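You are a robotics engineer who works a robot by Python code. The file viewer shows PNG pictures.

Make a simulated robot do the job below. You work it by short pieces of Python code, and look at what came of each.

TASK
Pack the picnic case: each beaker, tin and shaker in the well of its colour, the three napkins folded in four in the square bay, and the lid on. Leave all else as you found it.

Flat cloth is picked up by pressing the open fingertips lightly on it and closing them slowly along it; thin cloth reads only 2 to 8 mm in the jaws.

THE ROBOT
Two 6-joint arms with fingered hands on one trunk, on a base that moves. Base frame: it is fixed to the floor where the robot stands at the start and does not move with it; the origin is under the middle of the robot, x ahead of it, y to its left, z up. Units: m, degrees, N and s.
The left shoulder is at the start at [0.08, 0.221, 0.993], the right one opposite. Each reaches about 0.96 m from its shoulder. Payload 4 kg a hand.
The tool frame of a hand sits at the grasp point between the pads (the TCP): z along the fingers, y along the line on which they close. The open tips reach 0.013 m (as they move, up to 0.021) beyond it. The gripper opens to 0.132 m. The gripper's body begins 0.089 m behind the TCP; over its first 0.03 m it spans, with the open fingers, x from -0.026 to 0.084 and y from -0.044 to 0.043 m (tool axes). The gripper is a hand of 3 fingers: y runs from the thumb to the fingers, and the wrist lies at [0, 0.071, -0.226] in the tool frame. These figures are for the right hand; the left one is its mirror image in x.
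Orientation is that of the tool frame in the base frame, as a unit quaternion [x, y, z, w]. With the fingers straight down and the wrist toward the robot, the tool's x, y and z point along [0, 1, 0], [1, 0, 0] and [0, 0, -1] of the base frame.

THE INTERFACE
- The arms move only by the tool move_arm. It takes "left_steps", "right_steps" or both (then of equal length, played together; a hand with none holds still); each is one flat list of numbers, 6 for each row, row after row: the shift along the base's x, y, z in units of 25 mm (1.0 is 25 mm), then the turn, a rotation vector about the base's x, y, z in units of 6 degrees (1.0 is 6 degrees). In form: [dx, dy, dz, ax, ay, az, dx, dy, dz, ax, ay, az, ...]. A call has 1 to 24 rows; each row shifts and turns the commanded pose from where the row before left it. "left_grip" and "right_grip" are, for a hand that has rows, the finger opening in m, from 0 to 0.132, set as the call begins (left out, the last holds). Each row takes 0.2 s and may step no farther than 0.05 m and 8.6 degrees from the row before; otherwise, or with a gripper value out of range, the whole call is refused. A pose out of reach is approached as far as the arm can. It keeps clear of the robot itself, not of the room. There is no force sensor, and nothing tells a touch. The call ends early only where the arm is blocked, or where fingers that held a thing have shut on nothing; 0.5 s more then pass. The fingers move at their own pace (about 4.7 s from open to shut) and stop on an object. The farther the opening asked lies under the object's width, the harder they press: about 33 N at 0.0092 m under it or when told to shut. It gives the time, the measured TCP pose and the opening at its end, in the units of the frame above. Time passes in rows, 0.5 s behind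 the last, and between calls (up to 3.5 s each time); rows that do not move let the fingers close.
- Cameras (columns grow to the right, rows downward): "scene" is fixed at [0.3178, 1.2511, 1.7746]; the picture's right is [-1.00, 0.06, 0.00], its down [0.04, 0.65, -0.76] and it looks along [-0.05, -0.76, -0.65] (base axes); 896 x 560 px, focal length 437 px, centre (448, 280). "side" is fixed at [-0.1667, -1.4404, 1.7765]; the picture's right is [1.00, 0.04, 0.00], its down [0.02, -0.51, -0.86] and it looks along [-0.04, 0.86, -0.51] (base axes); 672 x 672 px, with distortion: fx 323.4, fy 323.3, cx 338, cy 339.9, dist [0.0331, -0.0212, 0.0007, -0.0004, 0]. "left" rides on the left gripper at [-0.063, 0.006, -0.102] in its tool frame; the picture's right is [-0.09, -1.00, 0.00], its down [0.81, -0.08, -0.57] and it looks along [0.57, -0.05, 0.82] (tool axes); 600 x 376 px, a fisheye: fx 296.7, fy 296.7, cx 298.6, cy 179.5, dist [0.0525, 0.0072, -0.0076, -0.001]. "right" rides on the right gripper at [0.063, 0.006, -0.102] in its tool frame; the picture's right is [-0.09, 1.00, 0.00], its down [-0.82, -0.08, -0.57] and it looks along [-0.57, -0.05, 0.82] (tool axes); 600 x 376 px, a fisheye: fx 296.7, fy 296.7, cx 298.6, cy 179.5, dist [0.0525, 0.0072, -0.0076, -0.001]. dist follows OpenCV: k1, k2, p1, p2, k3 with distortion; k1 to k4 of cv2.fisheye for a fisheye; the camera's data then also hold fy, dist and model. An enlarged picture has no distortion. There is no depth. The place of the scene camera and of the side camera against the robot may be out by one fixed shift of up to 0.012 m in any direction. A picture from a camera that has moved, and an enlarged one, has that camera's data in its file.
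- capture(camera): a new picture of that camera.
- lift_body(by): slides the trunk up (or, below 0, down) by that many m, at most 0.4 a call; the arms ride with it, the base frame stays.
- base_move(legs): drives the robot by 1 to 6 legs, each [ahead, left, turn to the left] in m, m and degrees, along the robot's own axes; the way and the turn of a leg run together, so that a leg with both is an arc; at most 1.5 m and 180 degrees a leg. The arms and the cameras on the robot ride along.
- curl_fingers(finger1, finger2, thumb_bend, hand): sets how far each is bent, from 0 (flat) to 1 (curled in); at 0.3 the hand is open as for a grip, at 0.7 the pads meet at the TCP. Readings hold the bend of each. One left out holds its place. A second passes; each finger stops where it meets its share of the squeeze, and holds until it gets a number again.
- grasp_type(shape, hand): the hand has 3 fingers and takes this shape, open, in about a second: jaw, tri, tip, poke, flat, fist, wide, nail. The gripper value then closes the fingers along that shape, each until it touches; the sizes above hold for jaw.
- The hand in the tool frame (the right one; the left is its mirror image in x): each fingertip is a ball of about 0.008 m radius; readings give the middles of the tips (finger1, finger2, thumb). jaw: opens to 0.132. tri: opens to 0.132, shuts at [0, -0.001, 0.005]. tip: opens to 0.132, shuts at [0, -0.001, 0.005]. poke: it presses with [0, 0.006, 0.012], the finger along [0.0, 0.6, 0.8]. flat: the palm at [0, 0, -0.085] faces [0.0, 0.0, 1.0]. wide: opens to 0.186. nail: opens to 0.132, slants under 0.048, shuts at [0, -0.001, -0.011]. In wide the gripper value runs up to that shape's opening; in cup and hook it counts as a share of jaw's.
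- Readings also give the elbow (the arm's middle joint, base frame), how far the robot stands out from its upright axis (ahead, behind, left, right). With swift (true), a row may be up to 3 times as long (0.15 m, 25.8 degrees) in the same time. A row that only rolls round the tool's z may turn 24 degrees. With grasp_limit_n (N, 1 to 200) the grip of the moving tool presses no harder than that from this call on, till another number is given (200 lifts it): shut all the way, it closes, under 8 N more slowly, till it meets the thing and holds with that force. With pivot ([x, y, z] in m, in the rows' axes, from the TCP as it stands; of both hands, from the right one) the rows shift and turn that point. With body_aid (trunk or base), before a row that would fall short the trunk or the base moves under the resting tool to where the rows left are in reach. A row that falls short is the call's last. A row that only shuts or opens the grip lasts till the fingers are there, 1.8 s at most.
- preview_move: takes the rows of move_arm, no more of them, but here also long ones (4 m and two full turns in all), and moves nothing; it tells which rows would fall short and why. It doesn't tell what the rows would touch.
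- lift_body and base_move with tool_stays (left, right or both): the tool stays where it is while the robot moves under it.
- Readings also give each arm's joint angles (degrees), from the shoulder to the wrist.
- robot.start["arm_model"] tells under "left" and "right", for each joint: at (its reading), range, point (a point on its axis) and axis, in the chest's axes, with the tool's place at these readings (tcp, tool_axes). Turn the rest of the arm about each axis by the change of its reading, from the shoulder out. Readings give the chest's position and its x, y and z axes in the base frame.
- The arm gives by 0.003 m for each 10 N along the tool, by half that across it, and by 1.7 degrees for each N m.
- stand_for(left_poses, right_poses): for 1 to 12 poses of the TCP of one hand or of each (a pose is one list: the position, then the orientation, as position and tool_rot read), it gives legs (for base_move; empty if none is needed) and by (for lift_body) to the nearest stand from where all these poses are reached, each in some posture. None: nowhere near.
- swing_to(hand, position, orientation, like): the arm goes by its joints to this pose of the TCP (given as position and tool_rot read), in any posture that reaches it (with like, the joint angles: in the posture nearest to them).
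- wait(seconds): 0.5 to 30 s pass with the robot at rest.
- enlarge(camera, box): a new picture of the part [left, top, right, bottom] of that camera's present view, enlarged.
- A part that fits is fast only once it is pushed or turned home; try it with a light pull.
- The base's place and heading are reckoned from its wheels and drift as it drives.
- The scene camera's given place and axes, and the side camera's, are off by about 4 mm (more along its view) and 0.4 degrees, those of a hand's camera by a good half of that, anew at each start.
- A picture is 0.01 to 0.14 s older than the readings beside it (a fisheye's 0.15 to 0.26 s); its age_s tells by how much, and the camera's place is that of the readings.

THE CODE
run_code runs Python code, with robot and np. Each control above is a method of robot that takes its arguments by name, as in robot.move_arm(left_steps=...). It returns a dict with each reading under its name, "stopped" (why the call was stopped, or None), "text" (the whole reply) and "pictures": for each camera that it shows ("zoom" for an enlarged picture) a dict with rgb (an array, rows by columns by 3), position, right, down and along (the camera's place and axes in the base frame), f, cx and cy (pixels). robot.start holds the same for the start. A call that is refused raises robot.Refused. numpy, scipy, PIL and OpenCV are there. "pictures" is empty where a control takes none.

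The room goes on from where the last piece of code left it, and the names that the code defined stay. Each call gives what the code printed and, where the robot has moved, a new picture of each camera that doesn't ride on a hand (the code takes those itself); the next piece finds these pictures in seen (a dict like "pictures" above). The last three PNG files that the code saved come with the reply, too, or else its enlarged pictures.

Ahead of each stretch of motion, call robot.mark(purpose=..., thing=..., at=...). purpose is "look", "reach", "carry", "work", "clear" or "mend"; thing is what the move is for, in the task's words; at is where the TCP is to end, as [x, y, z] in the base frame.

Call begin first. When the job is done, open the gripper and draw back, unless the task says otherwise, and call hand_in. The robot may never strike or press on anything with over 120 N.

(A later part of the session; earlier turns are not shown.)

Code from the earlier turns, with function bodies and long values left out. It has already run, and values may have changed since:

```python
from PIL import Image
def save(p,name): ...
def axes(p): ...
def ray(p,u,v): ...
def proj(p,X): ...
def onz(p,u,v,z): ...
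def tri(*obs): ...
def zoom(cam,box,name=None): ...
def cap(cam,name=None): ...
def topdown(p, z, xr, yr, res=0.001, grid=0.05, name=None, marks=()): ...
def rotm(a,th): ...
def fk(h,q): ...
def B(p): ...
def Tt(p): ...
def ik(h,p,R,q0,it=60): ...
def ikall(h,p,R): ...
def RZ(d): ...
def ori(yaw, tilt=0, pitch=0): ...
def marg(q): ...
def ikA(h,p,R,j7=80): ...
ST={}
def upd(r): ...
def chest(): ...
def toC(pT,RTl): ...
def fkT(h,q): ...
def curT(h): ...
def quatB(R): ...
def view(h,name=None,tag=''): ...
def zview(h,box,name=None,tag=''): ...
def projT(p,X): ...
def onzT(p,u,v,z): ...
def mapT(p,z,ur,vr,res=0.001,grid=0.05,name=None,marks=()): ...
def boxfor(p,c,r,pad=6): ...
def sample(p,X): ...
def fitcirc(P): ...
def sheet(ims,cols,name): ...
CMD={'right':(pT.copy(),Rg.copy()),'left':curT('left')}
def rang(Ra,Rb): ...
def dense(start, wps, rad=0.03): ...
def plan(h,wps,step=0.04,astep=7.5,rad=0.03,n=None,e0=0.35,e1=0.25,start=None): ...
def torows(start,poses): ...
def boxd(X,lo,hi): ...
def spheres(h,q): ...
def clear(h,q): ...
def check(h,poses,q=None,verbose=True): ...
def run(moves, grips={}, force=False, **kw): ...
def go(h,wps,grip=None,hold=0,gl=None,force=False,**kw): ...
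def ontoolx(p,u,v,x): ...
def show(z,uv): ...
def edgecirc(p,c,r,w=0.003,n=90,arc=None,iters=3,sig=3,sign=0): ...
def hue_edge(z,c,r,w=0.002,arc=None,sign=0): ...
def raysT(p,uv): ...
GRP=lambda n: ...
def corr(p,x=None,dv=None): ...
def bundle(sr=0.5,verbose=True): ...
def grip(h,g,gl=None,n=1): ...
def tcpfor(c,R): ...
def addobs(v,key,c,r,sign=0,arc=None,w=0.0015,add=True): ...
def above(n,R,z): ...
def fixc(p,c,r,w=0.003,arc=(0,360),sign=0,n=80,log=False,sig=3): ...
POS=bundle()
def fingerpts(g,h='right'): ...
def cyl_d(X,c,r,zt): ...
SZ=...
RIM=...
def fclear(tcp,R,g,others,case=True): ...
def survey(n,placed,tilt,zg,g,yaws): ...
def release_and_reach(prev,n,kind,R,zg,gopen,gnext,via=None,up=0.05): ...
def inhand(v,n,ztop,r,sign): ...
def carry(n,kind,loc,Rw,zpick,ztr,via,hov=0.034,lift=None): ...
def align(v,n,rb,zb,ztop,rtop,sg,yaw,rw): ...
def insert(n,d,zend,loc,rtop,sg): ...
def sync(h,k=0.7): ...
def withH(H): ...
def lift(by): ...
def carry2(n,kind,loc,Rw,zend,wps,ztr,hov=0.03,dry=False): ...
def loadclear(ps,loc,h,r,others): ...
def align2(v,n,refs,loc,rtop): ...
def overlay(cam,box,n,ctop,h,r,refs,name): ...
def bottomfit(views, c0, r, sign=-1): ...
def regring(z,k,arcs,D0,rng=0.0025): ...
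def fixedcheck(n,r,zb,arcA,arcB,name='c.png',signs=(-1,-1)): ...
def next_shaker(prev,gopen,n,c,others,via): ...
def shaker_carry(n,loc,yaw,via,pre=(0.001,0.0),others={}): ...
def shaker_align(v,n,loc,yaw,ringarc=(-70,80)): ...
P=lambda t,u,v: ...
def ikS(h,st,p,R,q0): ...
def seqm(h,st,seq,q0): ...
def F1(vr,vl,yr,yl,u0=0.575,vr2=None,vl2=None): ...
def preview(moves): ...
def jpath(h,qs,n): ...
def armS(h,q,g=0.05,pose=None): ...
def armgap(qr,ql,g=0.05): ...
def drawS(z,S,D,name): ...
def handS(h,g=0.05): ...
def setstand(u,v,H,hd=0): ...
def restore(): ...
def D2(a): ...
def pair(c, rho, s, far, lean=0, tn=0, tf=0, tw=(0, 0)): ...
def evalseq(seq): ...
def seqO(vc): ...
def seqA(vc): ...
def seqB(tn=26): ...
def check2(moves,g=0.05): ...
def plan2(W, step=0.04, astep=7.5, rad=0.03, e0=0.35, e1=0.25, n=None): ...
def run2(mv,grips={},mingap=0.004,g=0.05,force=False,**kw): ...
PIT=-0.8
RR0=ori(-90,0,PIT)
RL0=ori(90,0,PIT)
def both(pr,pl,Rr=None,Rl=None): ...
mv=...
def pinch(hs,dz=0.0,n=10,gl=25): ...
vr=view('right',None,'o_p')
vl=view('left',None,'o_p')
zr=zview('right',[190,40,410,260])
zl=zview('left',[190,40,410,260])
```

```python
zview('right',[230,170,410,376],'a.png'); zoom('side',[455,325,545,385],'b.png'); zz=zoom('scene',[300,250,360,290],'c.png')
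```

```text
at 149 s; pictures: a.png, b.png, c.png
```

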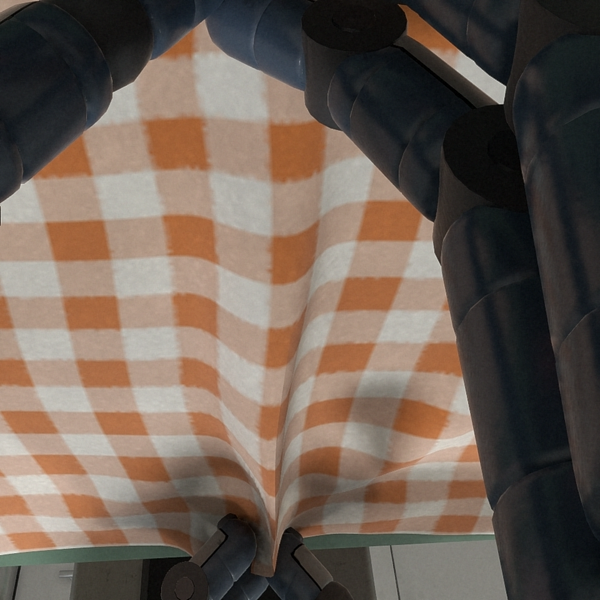

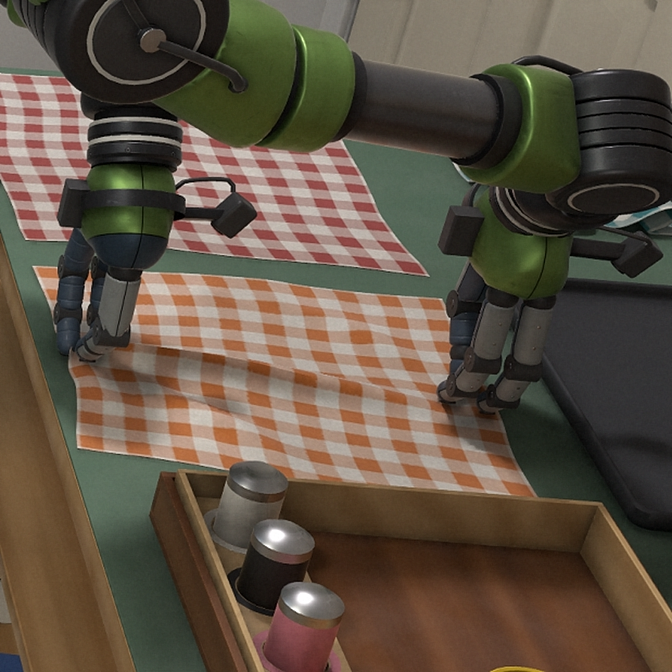

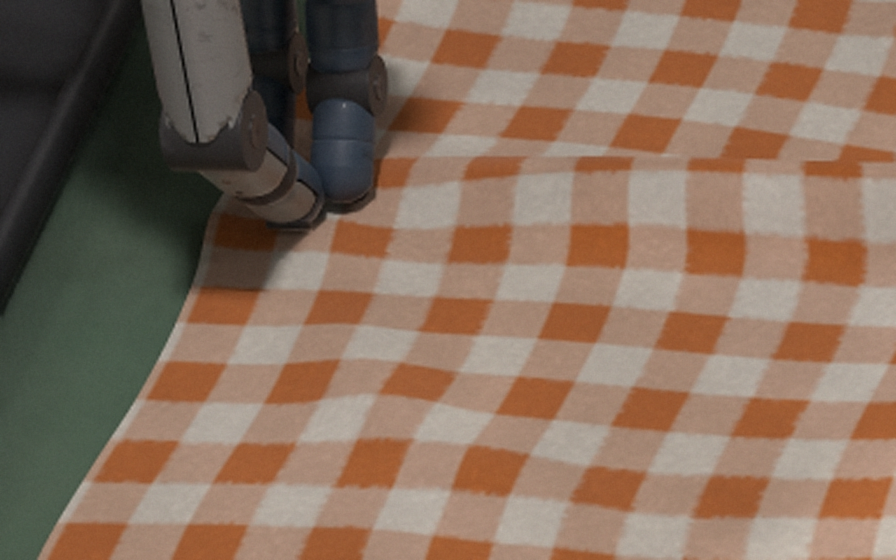

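```python
robot.mark(purpose='mend',thing='orange napkin',at=B([0.693,0.072,0.8146]).tolist())
p,R=CMD['right']
run({'right':[(p+[0,0,0.008],RR0),(p+[-0.001,-0.001,0.018],RR0),(p+[-0.003,-0.003,0.022],RR0)]+[(np.array([0.693,0.072,0.837]),RR0)]*8},{'right':0.072})
vr=view('right','a.png','o_p2')
I1=mapT(corr(vr),0.803,(0.55,0.76),(-0.10,0.25),res=0.0004,grid=0.02,name='b.png')
print(ST['left_finger_gap'],ST['left_fingertips'])
```

```text
right 11 rows err 0.0001 marg 23 shelf/table/wall [0.109 0.095 0.246] q [  -8.   19.   64. -141.   79.  -87.] maxdq 3
  right at [0.693  0.0725 0.834 ] off [ 0.   0.5 -3. ] 0.2 deg gap 0.0711 H 1.4796
0.0059 [[-0.0122, 0.0136, 0.0031], [0.0113, 0.014, 0.005], [-0.0005, 0.004, 0.0]]
at 151 s; pictures: scene, side, a.png, b.png
```

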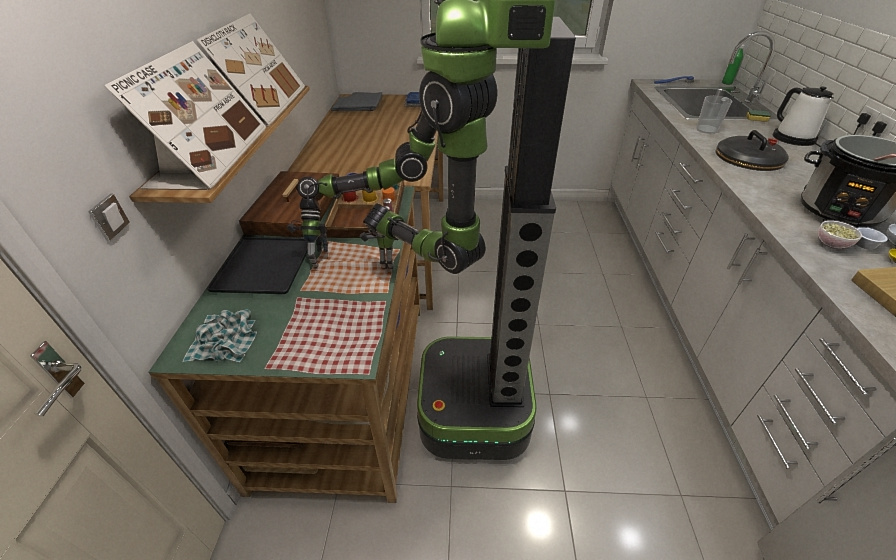

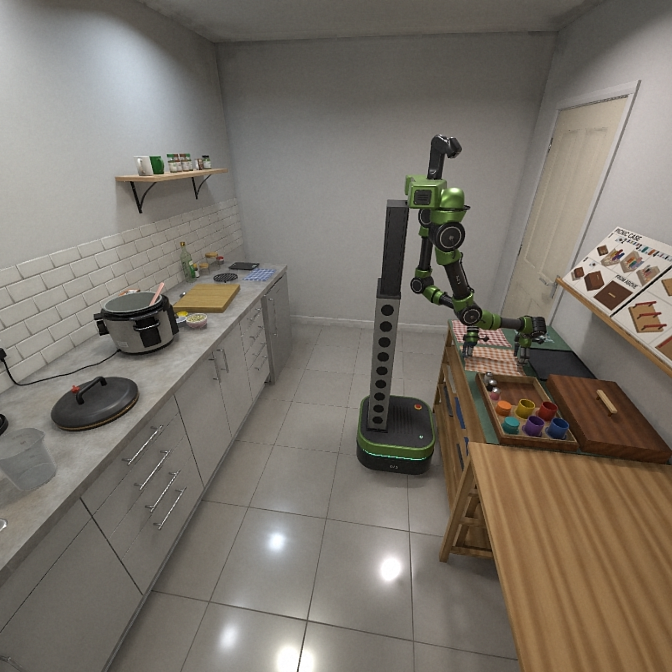

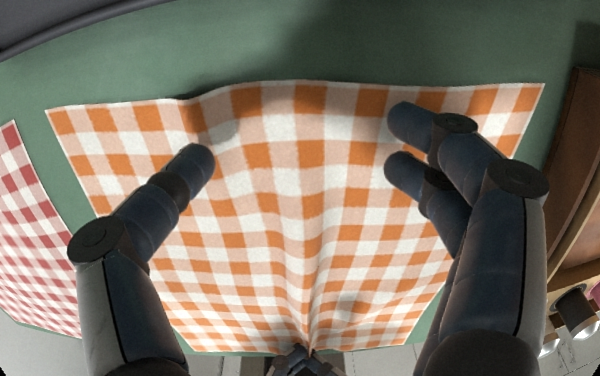

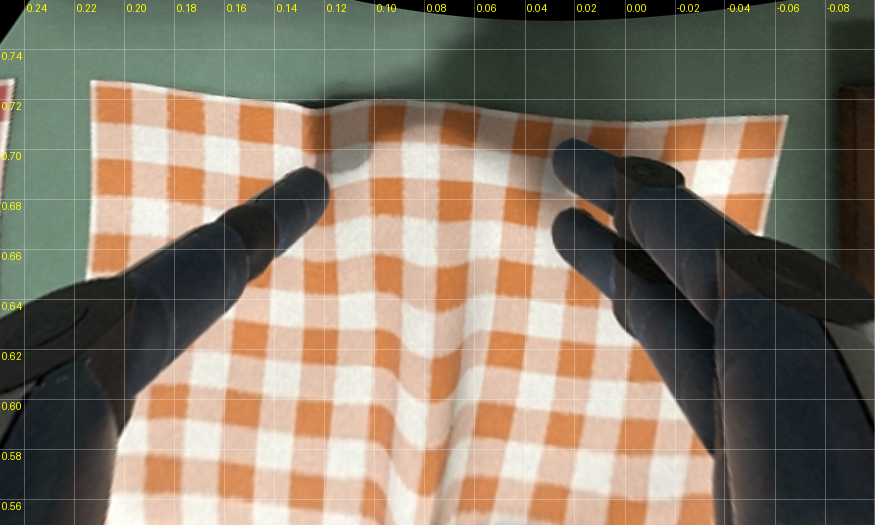

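```python
CMD['right']=(curT('right')[0],RR0)
go('right',[((0.694,0.074,0.8128),RR0)],step=0.012,e1=0.25)
def pinch(hs,dz=0.0,n=14,gl=25,g=0.0):
    a={}
    for h in hs:
        a[h+'_steps']=torows(CMD[h],[(CMD[h][0]+[0,0,dz],CMD[h][1])]*n); a[h+'_grip']=g; CMD[h]=(CMD[h][0]+[0,0,dz],CMD[h][1])
    r=upd(robot.move_arm(grasp_limit_n=gl,**a))
    for h in hs: print(h,'gap',ST[h+'_finger_gap'],ST[h+'_fingertips'],curT(h)[0],'off',((curT(h)[0]-CMD[h][0])*1000).round(1))
pinch(['right'])
def handpics(tag,hs=('right','left')):
    A=[Image.fromarray(view(h,None,tag)['rgb']) for h in hs]; sheet(A,len(hs),'a.png')
    sheet([Image.fromarray(zview(h,[190,40,410,260],tag=tag)['rgb']) for h in hs],len(hs),'b.png')
handpics('o_p3'); zoom('scene',[295,235,405,295],'c.png');
```

```text
right 4 rows err 0.0001 marg 24 shelf/table/wall [0.112 0.085 0.249] q [  -9.   21.   58. -140.   76.  -90.] maxdq 2
  right at [0.6933 0.0741 0.8143] off [-0.7  0.1  1.5] 0.3 deg gap 0.0708 H 1.4797
right gap 0.0051 [[0.0124, 0.0138, 0.0027], [-0.0116, 0.0131, 0.0057], [0.0005, 0.0012, 0.0011]] [0.6937 0.0736 0.8141] off [-0.3 -0.4  1.3]
at 159 s; pictures: scene, side, a.png, b.png, c.png
```

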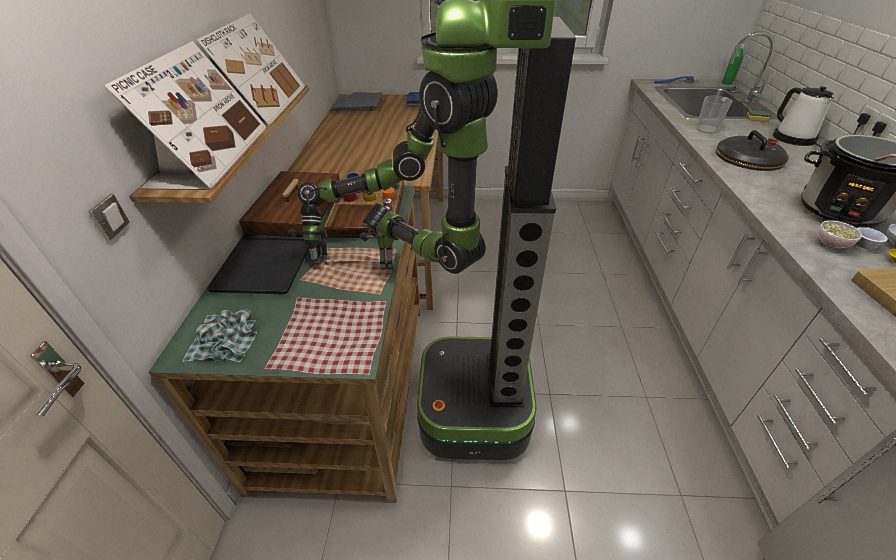

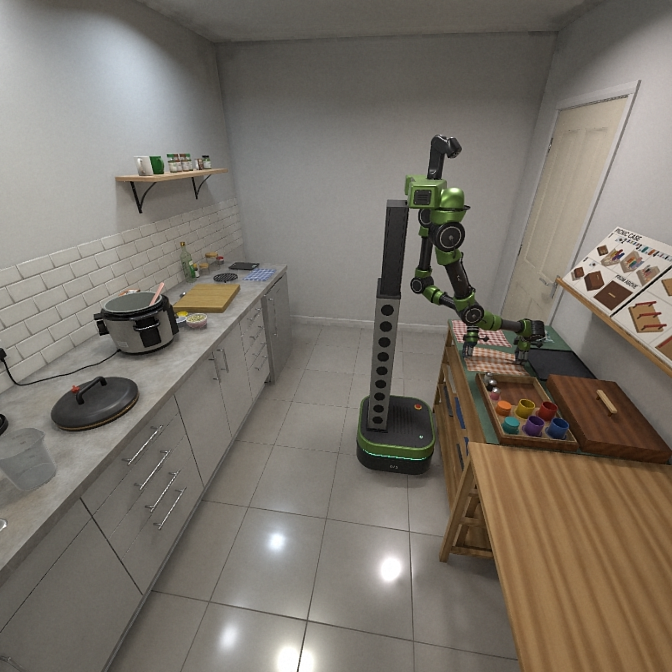

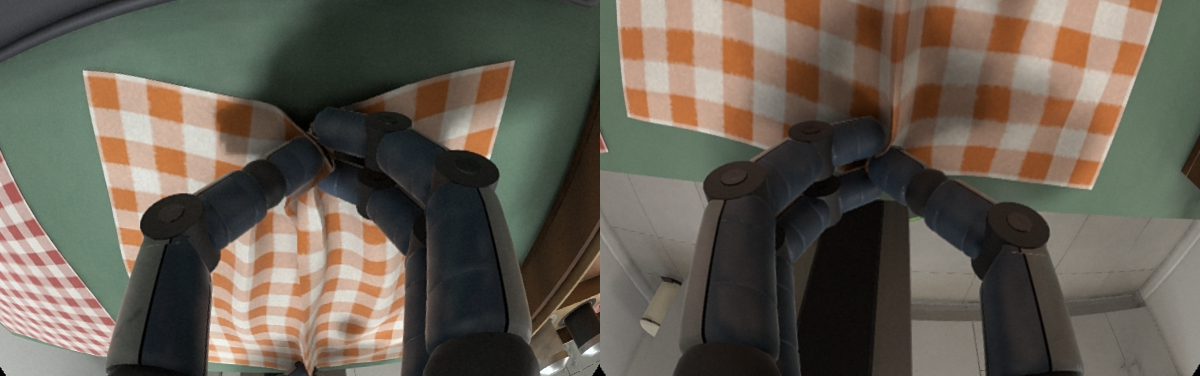

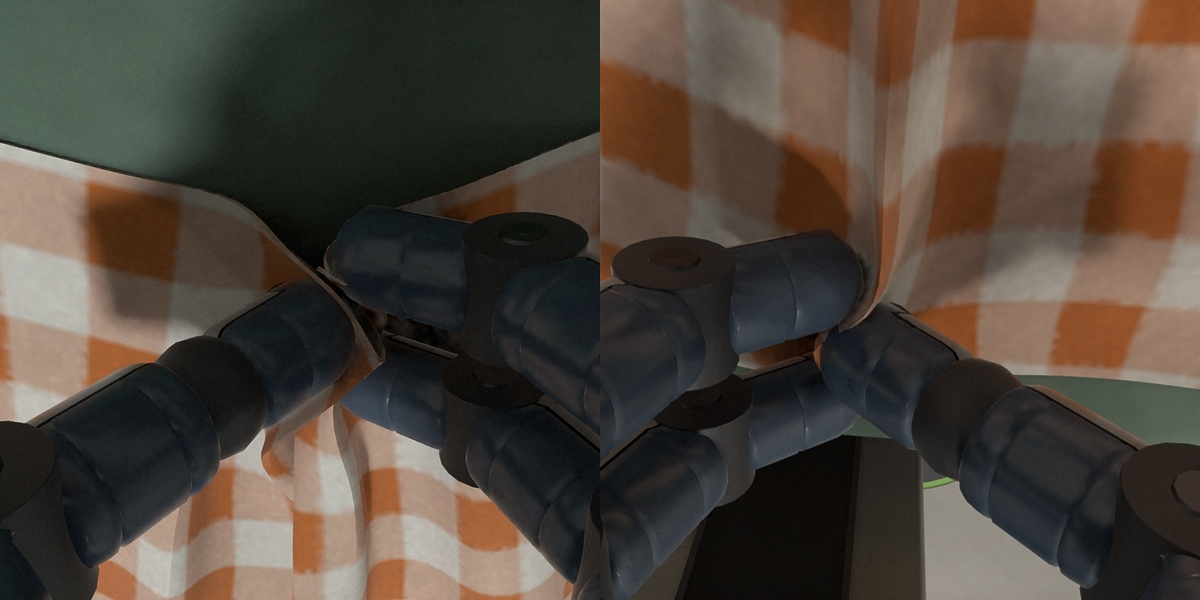

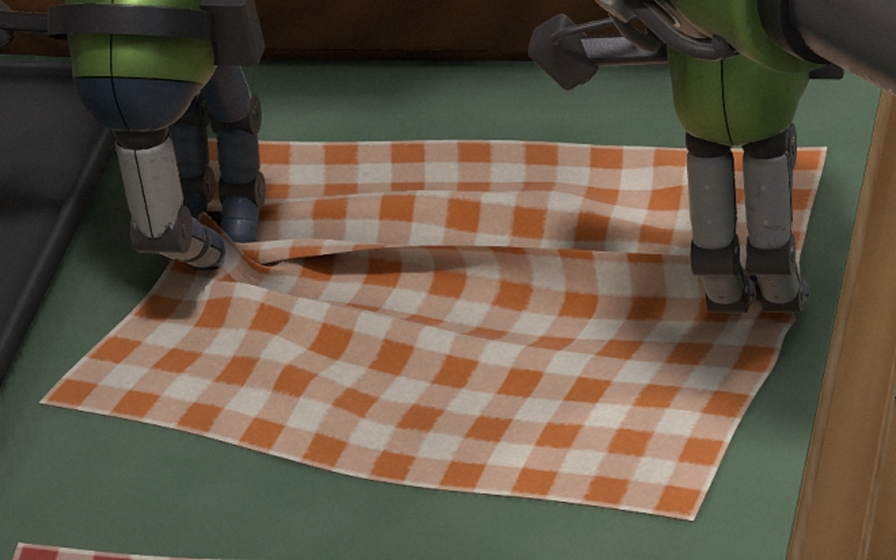

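```python
CMD['left']=(np.array([0.4448,0.0815,0.8125]),RL0)
S1=0.247
robot.mark(purpose='work',thing='orange napkin',at=B([0.70,-0.03,0.955]).tolist())
W=[pair([0.57,0.078,0.89],-3,S1,'right',0,10,-4),pair([0.615,0.085,0.962],-35,S1,'right',-16,14,-5,tw=(3,10)),pair([0.67,0.095,0.955],-72,S1,'right',-30,8,0,tw=(12,18))]
mv=plan2(W,step=0.025,astep=6,rad=0.05)
print([round(np.linalg.norm(a[0]-b[0]),3) for a,b in zip(mv['right'],mv['left'])])
run2(mv,g=0.0)
handpics('o_h'); zoom('scene',[290,200,410,300],'c.png'); zoom('side',[450,305,550,395],'b.png');
```

```text
[np.float64(0.249), np.float64(0.248), np.float64(0.247), np.float64(0.243), np.float64(0.24), np.float64(0.238), np.float64(0.238), np.float64(0.239), np.float64(0.239), np.float64(0.238), np.float64(0.236), np.float64(0.234), np.float64(0.236), np.float64(0.24), np.float64(0.244), np.float64(0.247)]
right 16 rows err 0.0000 marg 23 shelf/table/wall [0.117 0.096 0.25 ] q [   3.   -6.  104. -136.   41.  -54.] maxdq 6
left 16 rows err 0.0000 marg 10 shelf/table/wall [0.214 0.096 0.396] q [ -19.    2.  107.   21. -105.   53.] maxdq 8
arm gap 0.065 at row 2 (np.int64(71), np.int64(68))
right 16 rows err 0.0000 marg 23 shelf/table/wall [0.117 0.096 0.25 ] q [   3.   -6.  104. -136.   41.  -54.] maxdq 6
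left 16 rows err 0.0000 marg 10 shelf/table/wall [0.214 0.096 0.396] q [ -19.    2.  107.   21. -105.   53.] maxdq 8
  right at [ 0.7076 -0.0225  0.9553] off [-0.5 -0.   0.3] 0.2 deg gap 0.0044 H 1.4796
  left at [0.6324 0.2117 0.9571] off [ 0.6 -0.8  2.1] 0.1 deg gap 0.0055 H 1.4796
at 163 s; pictures: scene, side, a.png, c.png, b.png
```

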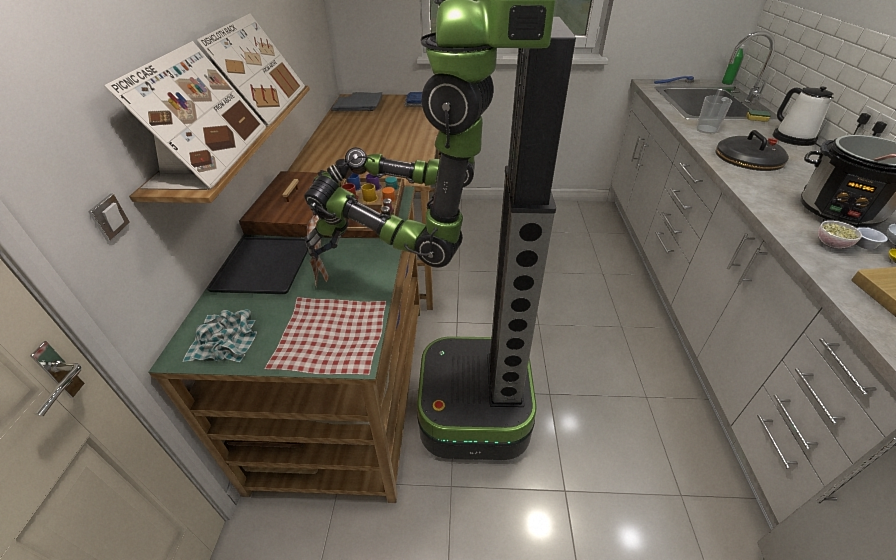

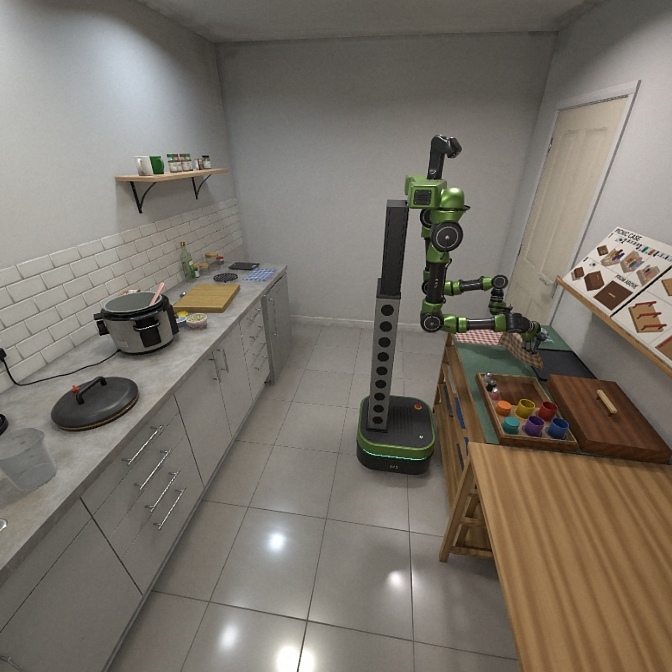

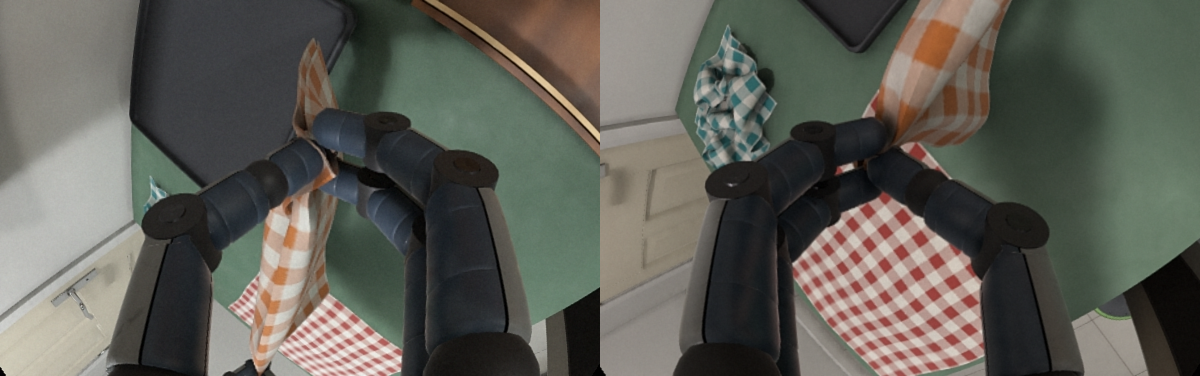

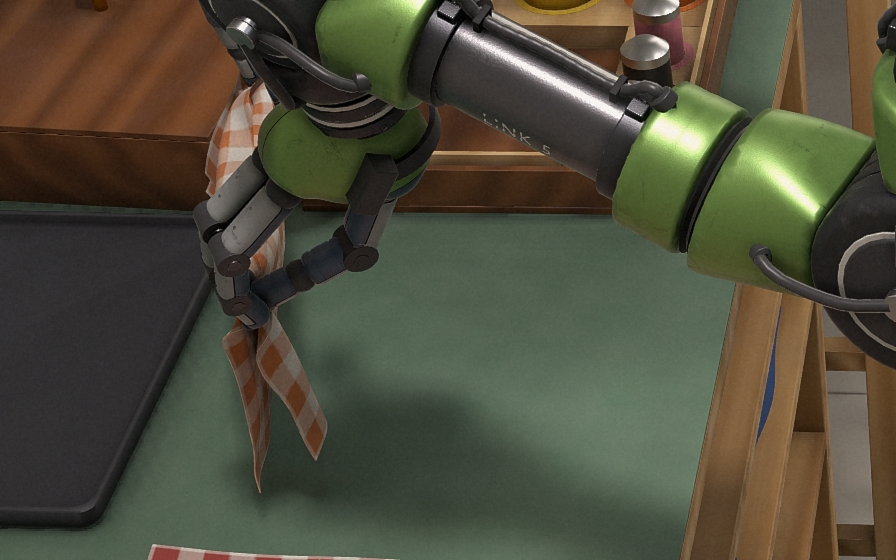

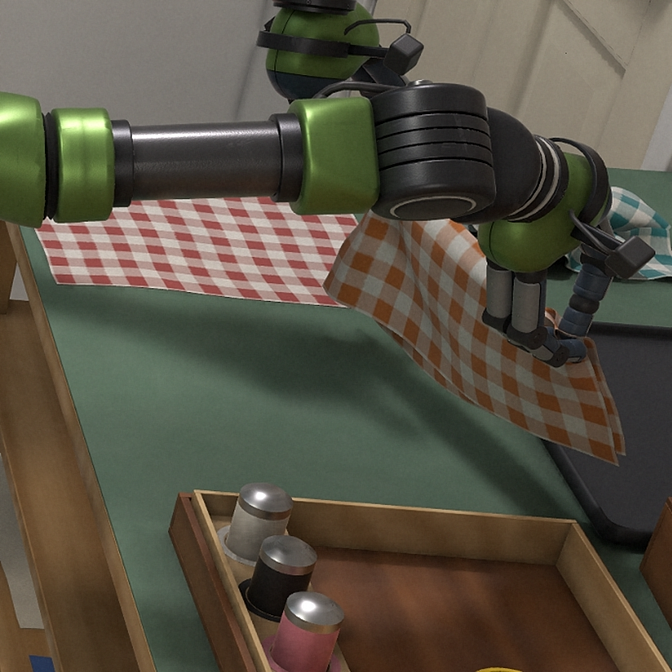

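```python
sync('left'); sync('right')
OUT=[([0.452,-0.503,0],[0.729,-0.086,0.836])]
def caseclear(h,poses,g):
    m=(9,None)
    for p,R in poses:
        S=handS(h,g); X=p+S[:,:3]@R.T; r=S[:,3]
        for n in SZ:
            d=(cyl_d(X,POS['w'+n],*SZ[n])-r).min()
            if d<m[0]: m=(round(float(d),4),n)
        for lo,hi in RIM[:4]+[([0.452,-0.095,0],[0.729,-0.086,0.836]),([0.46,-0.495,0],[0.722,-0.297,0.826]),([0.46,-0.3,0],[0.528,-0.1,0.826]),([0.74,-0.52,0],[1.03,-0.085,0.865])]:
            d=(boxd(X,lo,hi)-r).min()
            if d<m[0]: m=(round(float(d),4),'case')
        d=(X[:,2]-r).min()-0.8
        if d<m[0]: m=(round(float(d),4),'table')
    return m
def lay1(c0,rho,L=0.135,tw=(16,14)):
    d=D2(rho-90); c0=np.array(c0,float)
    return [pair(c0+[0,0,0.925],rho,S1,'right',-30,6,0,tw=(tw[0],tw[1]+6)),pair(c0+0.05*d+[0,0,0.895],rho,S1,'right',-30,3,0,tw=(tw[0],tw[1]+3)),pair(c0+(L-0.02)*d+[0,0,0.838],rho,S1,'right',-30,0,0,tw=tw),pair(c0+L*d+[0,0,0.829],rho,S1,'right',-30,0,0,tw=tw)]
W=lay1([0.682,0.102,0],-79)
mv=plan2(W,step=0.02,astep=5,rad=0.03)
print([caseclear(h,mv[h],0.04) for h in mv]); gp,Q=check2(mv,0.0)
assert min(caseclear(h,mv[h],0.04)[0] for h in mv)>0.001
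run2(mv,g=0.0)
handpics('o_l'); zoom('scene',[290,215,410,305],'c.png'); zoom('side',[450,315,550,395],'b.png');
```

```text
[(-0.0056, 'case'), (0.0006, 'table')]
right 13 rows err 0.0001 marg 25 shelf/table/wall [0.18  0.086 0.326] q [   7.  -23.   97. -105.   28.  -93.] maxdq 6
left 13 rows err 0.0001 marg 11 shelf/table/wall [0.197 0.086 0.382] q [-32.  -9.  98.  13. -89.  54.] maxdq 3
arm gap 0.113 at row 9 (np.int64(61), np.int64(56))
Traceback (most recent call last):
  File "code65", line 23, in <module>
    assert min(caseclear(h,mv[h],0.04)[0] for h in mv)>0.001
           ^^^^^^^^^^^^^^^^^^^^^^^^^^^^^^^^^^^^^^^^^^^^^^^^^
AssertionError
at 163 s; pictures: none, as the robot has not moved
```

```python
def lay1(c0,rho,L=0.135,tw=(14,14),lean=24,tf=-12,ze=0.83):
    d=D2(rho-90); c0=np.array(c0,float)
    return [pair(c0+[0,0,0.925],rho,S1,'right',-30,6,tf/3,tw=(tw[0],tw[1]+6)),pair(c0+0.05*d+[0,0,0.895],rho,S1,'right',-28,3,tf*2/3,tw=(tw[0],tw[1]+3)),pair(c0+(L-0.02)*d+[0,0,ze+0.01],rho,S1,'right',-lean,0,tf,tw=tw),pair(c0+L*d+[0,0,ze],rho,S1,'right',-lean,0,tf,tw=tw)]
W=lay1([0.682,0.106,0],-80)
mv=plan2(W,step=0.02,astep=5,rad=0.03)
print([caseclear(h,mv[h],0.036) for h in mv]); gp,Q=check2(mv,0.0)
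assert min(caseclear(h,mv[h],0.036)[0] for h in mv)>0.002
run2(mv,g=0.0)
handpics('o_l'); zoom('scene',[290,215,410,305],'c.png'); zoom('side',[450,315,550,395],'b.png');
```

```text
[(0.0026, 'table'), (0.0047, 'table')]
right 13 rows err 0.0968 marg 0 shelf/table/wall [0.18  0.096 0.328] q [  -9.  -23.  101. -164.   16.  -18.] maxdq 11
left 13 rows err 0.0001 marg 10 shelf/table/wall [0.194 0.092 0.381] q [-28.  -7.  97.  16. -96.  50.] maxdq 4
arm gap 0.070 at row 9 (np.int64(61), np.int64(56))
right 13 rows err 0.0968 marg 0 shelf/table/wall [0.18  0.096 0.328] q [  -9.  -23.  101. -164.   16.  -18.] maxdq 11
left 13 rows err 0.0001 marg 10 shelf/table/wall [0.194 0.092 0.381] q [-28.  -7.  97.  16. -96.  50.] maxdq 4
arm gap 0.070 at row 9 (np.int64(61), np.int64(56))
right 13 rows err 0.0968 marg 0 shelf/table/wall [0.18  0.096 0.328] q [  -9.  -23.  101. -164.   16.  -18.] maxdq 11
Traceback (most recent call last):
  File "code66", line 9, in <module>
    run2(mv,g=0.0)
    ~~~~^^^^^^^^^^
  File "code56", line 36, in run2
    return run(mv,grips,force=force,**kw)
  File "code14", line 63, in run
    if not force and (E>2e-3 or C.min()<0.003): raise RuntimeError('check failed '+h)
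                                                ^^^^^^^^^^^^^^^^^^^^^^^^^^^^^^^^^^^^^
RuntimeError: check failed right
at 163 s; pictures: none, as the robot has not moved
```

```python
import io,contextlib
def quiet(f,*a,**k):
    with contextlib.redirect_stdout(io.StringIO()): return f(*a,**k)
def assess(mv,g):
    out={}
    for h in mv:
        Q,E,C=check(h,mv[h],verbose=False); out[h]=(round(E,4),int(min(marg(q) for q in Q)),caseclear(h,mv[h][-4:],g))
    return out
for rho,lean,tf,tw in [(-80,22,0,14),(-80,22,-3,14),(-80,20,0,18),(-76,22,0,12),(-76,24,2,10)]:
    mv=plan2(lay1([0.682,0.108,0],rho,tw=(tw,14),lean=lean,tf=tf,ze=0.831),step=0.02,astep=5,rad=0.03); print(rho,lean,tf,tw,assess(mv,0.036))
```

```text
-80 22 0 14 {'right': (np.float64(0.0001), 19, (0.0053, 'table')), 'left': (np.float64(0.0001), 10, (0.0064, 'table'))}
-80 22 -3 14 {'right': (np.float64(0.0001), 16, (0.0051, 'table')), 'left': (np.float64(0.0001), 10, (0.0064, 'table'))}
-80 20 0 18 {'right': (np.float64(0.0), 23, (0.0059, 'case')), 'left': (np.float64(0.0001), 10, (0.0072, 'table'))}
-76 22 0 12 {'right': (np.float64(0.0001), 25, (-0.0013, 'case')), 'left': (np.float64(0.0001), 10, (0.0064, 'table'))}
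-76 24 2 10 {'right': (np.float64(0.0001), 25, (-0.0015, 'case')), 'left': (np.float64(0.0001), 10, (0.0057, 'table'))}
at 163 s; pictures: none, as the robot has not moved
```

```python
mv=plan2(lay1([0.682,0.107,0],-80,tw=(14,14),lean=22,tf=0,ze=0.829),step=0.02,astep=5,rad=0.03)
run2(mv,g=0.0)
handpics('o_l'); zoom('scene',[290,215,410,305],'c.png'); zoom('side',[450,315,550,395],'b.png');
```

```text
right 13 rows err 0.0001 marg 20 shelf/table/wall [0.18  0.093 0.327] q [   3.  -22.  100. -133.   27.  -61.] maxdq 5
left 13 rows err 0.0001 marg 10 shelf/table/wall [0.194 0.093 0.381] q [-27.  -6.  96.  18. -98.  50.] maxdq 4
arm gap 0.113 at row 10 (np.int64(61), np.int64(56))
right 13 rows err 0.0001 marg 20 shelf/table/wall [0.18  0.093 0.327] q [   3.  -22.  100. -133.   27.  -61.] maxdq 5
left 13 rows err 0.0001 marg 10 shelf/table/wall [0.194 0.093 0.381] q [-27.  -6.  96.  18. -98.  50.] maxdq 4
  right at [ 0.5705 -0.0383  0.8295] off [ 0.  -0.2  0.5] 0.2 deg gap 0.0044 H 1.4796
  left at [0.5273 0.2053 0.8302] off [-0.3  0.2  1.2] 0.3 deg gap 0.0042 H 1.4796
at 166 s; pictures: scene, side, a.png, c.png, b.png
```

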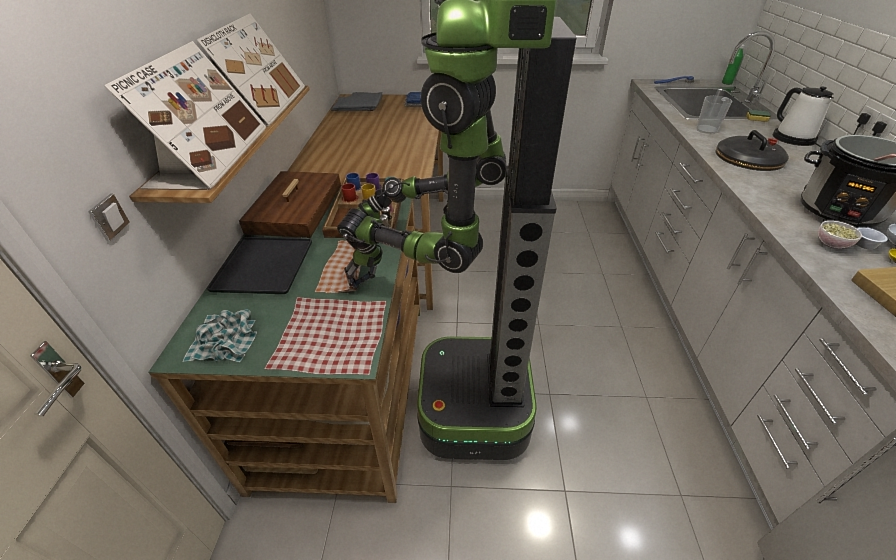

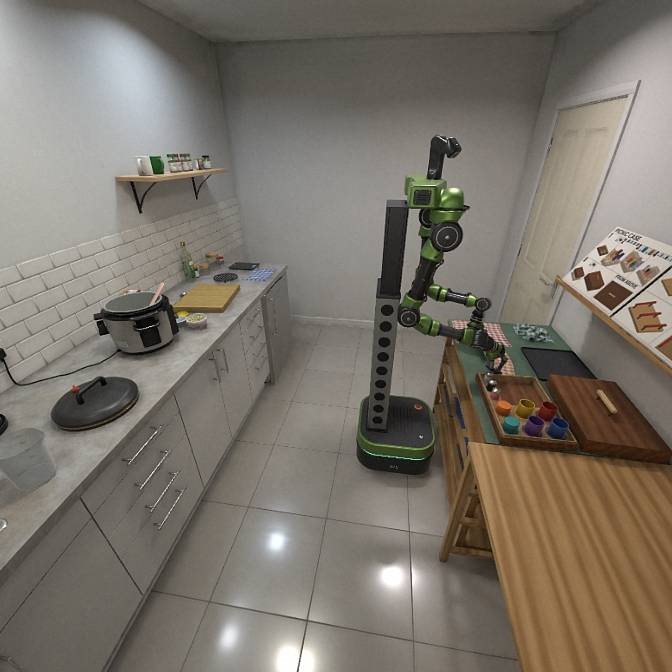

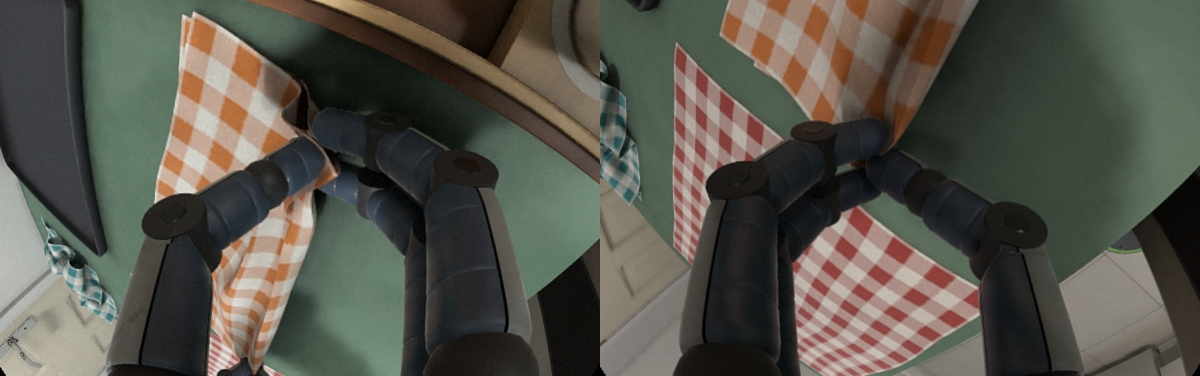

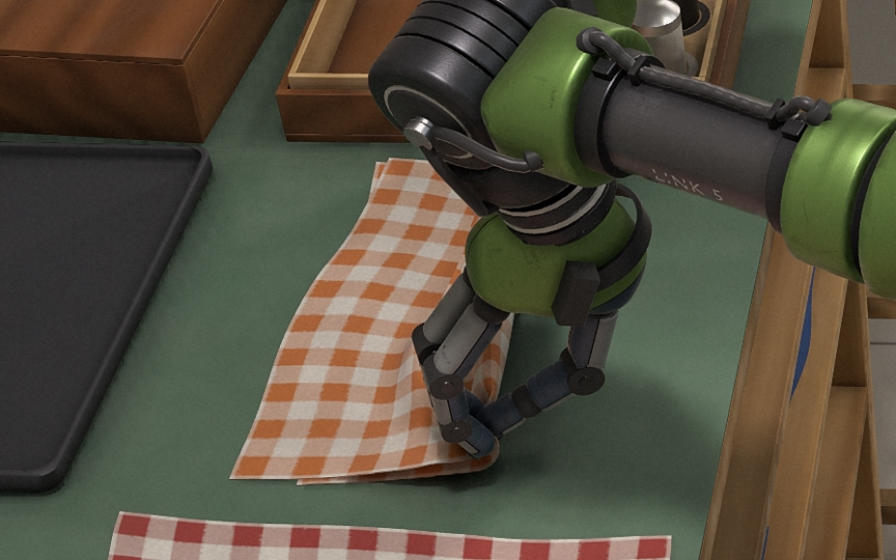

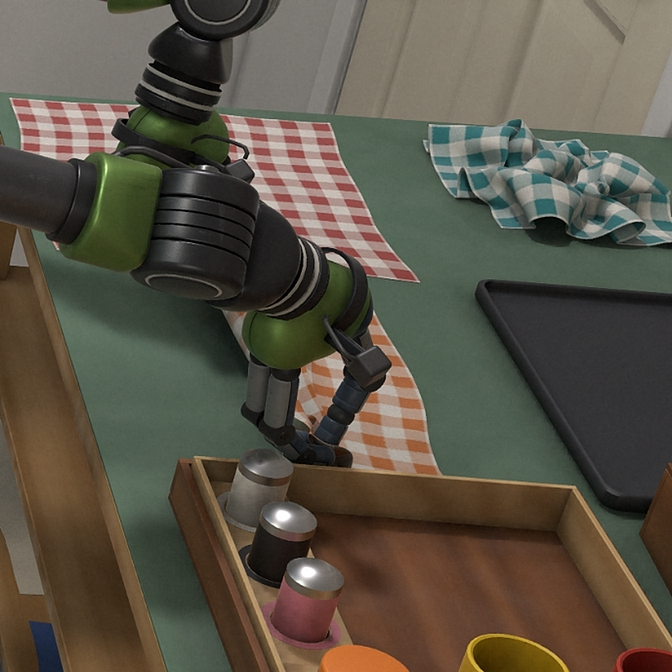

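```python
robot.mark(purpose='clear',thing='orange napkin',at=B([0.54,-0.03,0.90]).tolist())
def letgo(d,g=0.034,n=5,back=0.012):
    mv={h:[(CMD[h][0]+d*back*(i+1)/n+[0,0,0.002*(i+1)/n],CMD[h][1]) for i in range(n)] for h in ('right','left')}
    run(mv,{'right':g,'left':g},force=True)
d=D2(-170); letgo(d)
pr,Rr=CMD['right']; pl,Rl=CMD['left']
W=[{'right':(pr+0.02*d+[0,0.006,0.035],Rr),'left':(pl+0.02*d+[0,0,0.035],Rl)},{'right':(np.array([0.53,0.0,0.905]),ori(-115,10)),'left':(np.array([0.60,0.20,0.915]),ori(70,2))}]
mv=plan2(W,step=0.03,astep=8,rad=0.03); print(assess(mv,0.05),caseclear('right',mv['right'],0.05))
run2(mv,{'right':0.055,'left':0.055})
zs=zoom('scene',[295,225,405,305],'c.png')
def shifted(p,D):
    q=dict(p); q['position']=np.array(p['position'])-B(D); return q
DB2=np.array([-0.0045,0.001,0.0]); 
I0=mapT(shifted(zs,DB2),0.803,(0.45,0.76),(-0.10,0.28),res=0.0005,grid=0.05,name='b.png')
A=[view(h,None,'o_s') for h in ('right','left')]; sheet([Image.fromarray(a['rgb']) for a in A],2,'a.png')
```

```text
right 5 rows err 0.0000 marg 32 shelf/table/wall [0.354 0.093 0.459] q [   3.  -23.  102. -132.   27.  -62.] maxdq 0
left 5 rows err 0.0000 marg 17 shelf/table/wall [0.297 0.093 0.467] q [-28.  -7.  98.  18. -98.  51.] maxdq 0
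  right at [ 0.5588 -0.0405  0.831 ] off [ 0.1 -0.4  0. ] 0.2 deg gap 0.0332 H 1.4796
  left at [0.5156 0.2025 0.8315] off [-0.2 -0.6  0.5] 0.2 deg gap 0.033 H 1.4796
{'right': (np.float64(0.0001), 14, (0.0581, 'case')), 'left': (np.float64(0.0), 8, (0.085, 'table'))} (0.0059, 'case')
right 10 rows err 0.0001 marg 15 shelf/table/wall [0.288 0.107 0.439] q [  -5.  -18.  117. -149.   72.  -66.] maxdq 7
left 10 rows err 0.0000 marg 9 shelf/table/wall [0.156 0.107 0.34 ] q [ -14.   10.   90.   41. -103.   93.] maxdq 6
arm gap 0.077 at row 8 (np.int64(39), np.int64(39))
right 10 rows err 0.0001 marg 15 shelf/table/wall [0.288 0.107 0.439] q [  -5.  -18.  117. -149.   72.  -66.] maxdq 7
left 10 rows err 0.0000 marg 9 shelf/table/wall [0.156 0.107 0.34 ] q [ -14.   10.   90.   41. -103.   93.] maxdq 6
  right at [ 0.5299 -0.0006  0.9053] off [-0.1 -0.6  0.3] 0.2 deg gap 0.0539 H 1.4796
  left at [0.5999 0.1995 0.916 ] off [-0.1 -0.5  1. ] 0.3 deg gap 0.0539 H 1.4796
at 170 s; pictures: scene, side, c.png, b.png, a.png
```

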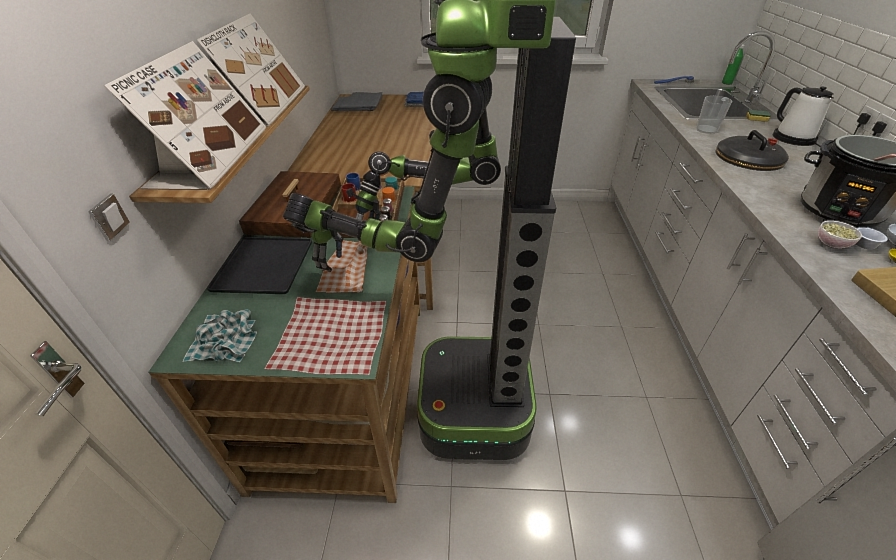

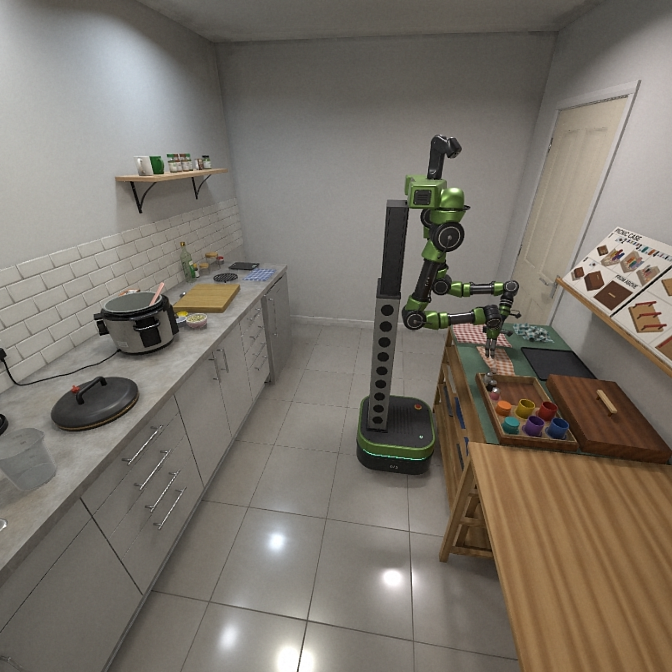

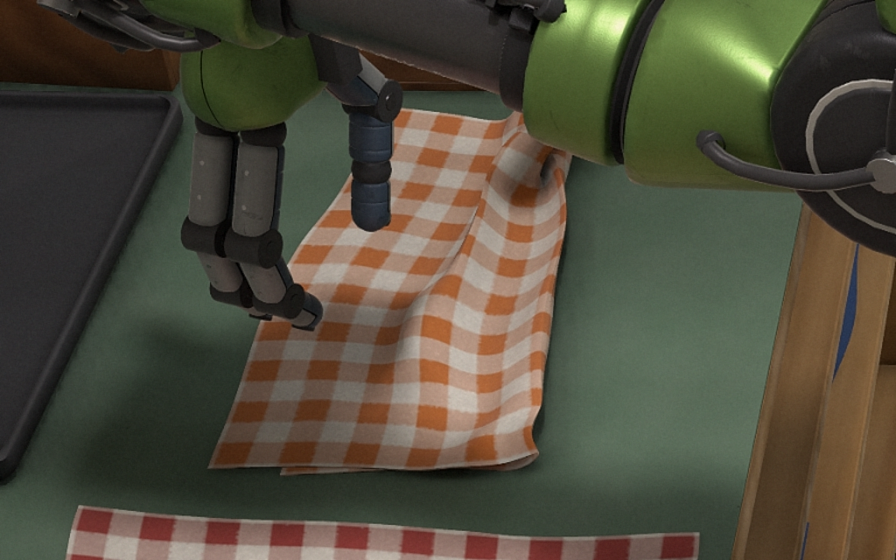

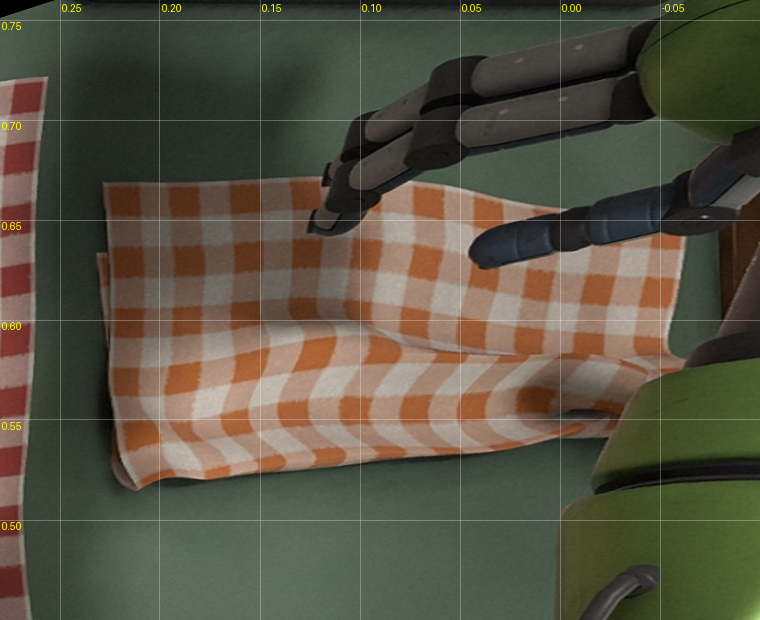

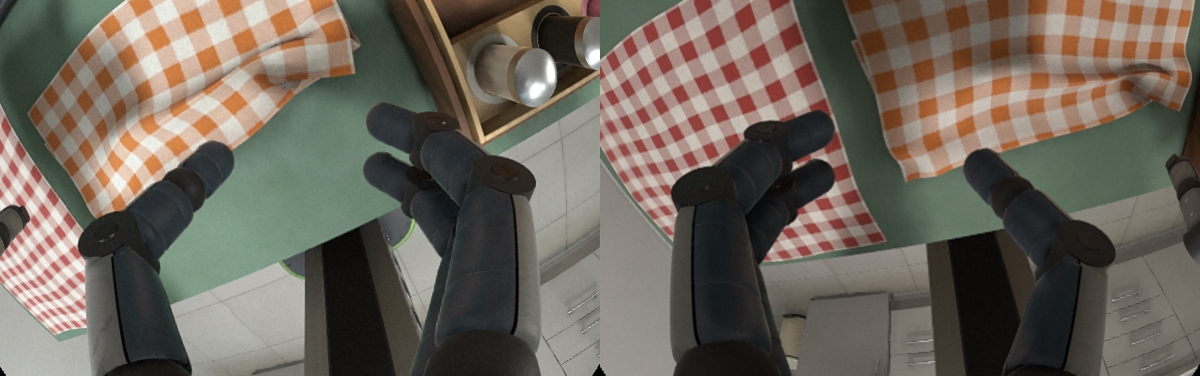

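```python
z1=zview('right',[200,0,380,130],'a.png'); z2=zview('left',[430,0,600,150],'b.png')
I1=mapT(corr(A[0]),0.804,(0.48,0.70),(-0.10,0.26),res=0.0005); I2=mapT(corr(A[1]),0.804,(0.48,0.70),(-0.10,0.26),res=0.0005); sheet([I1,I2],2,'c.png')
```

```text
at 170 s; pictures: a.png, b.png, c.png
```

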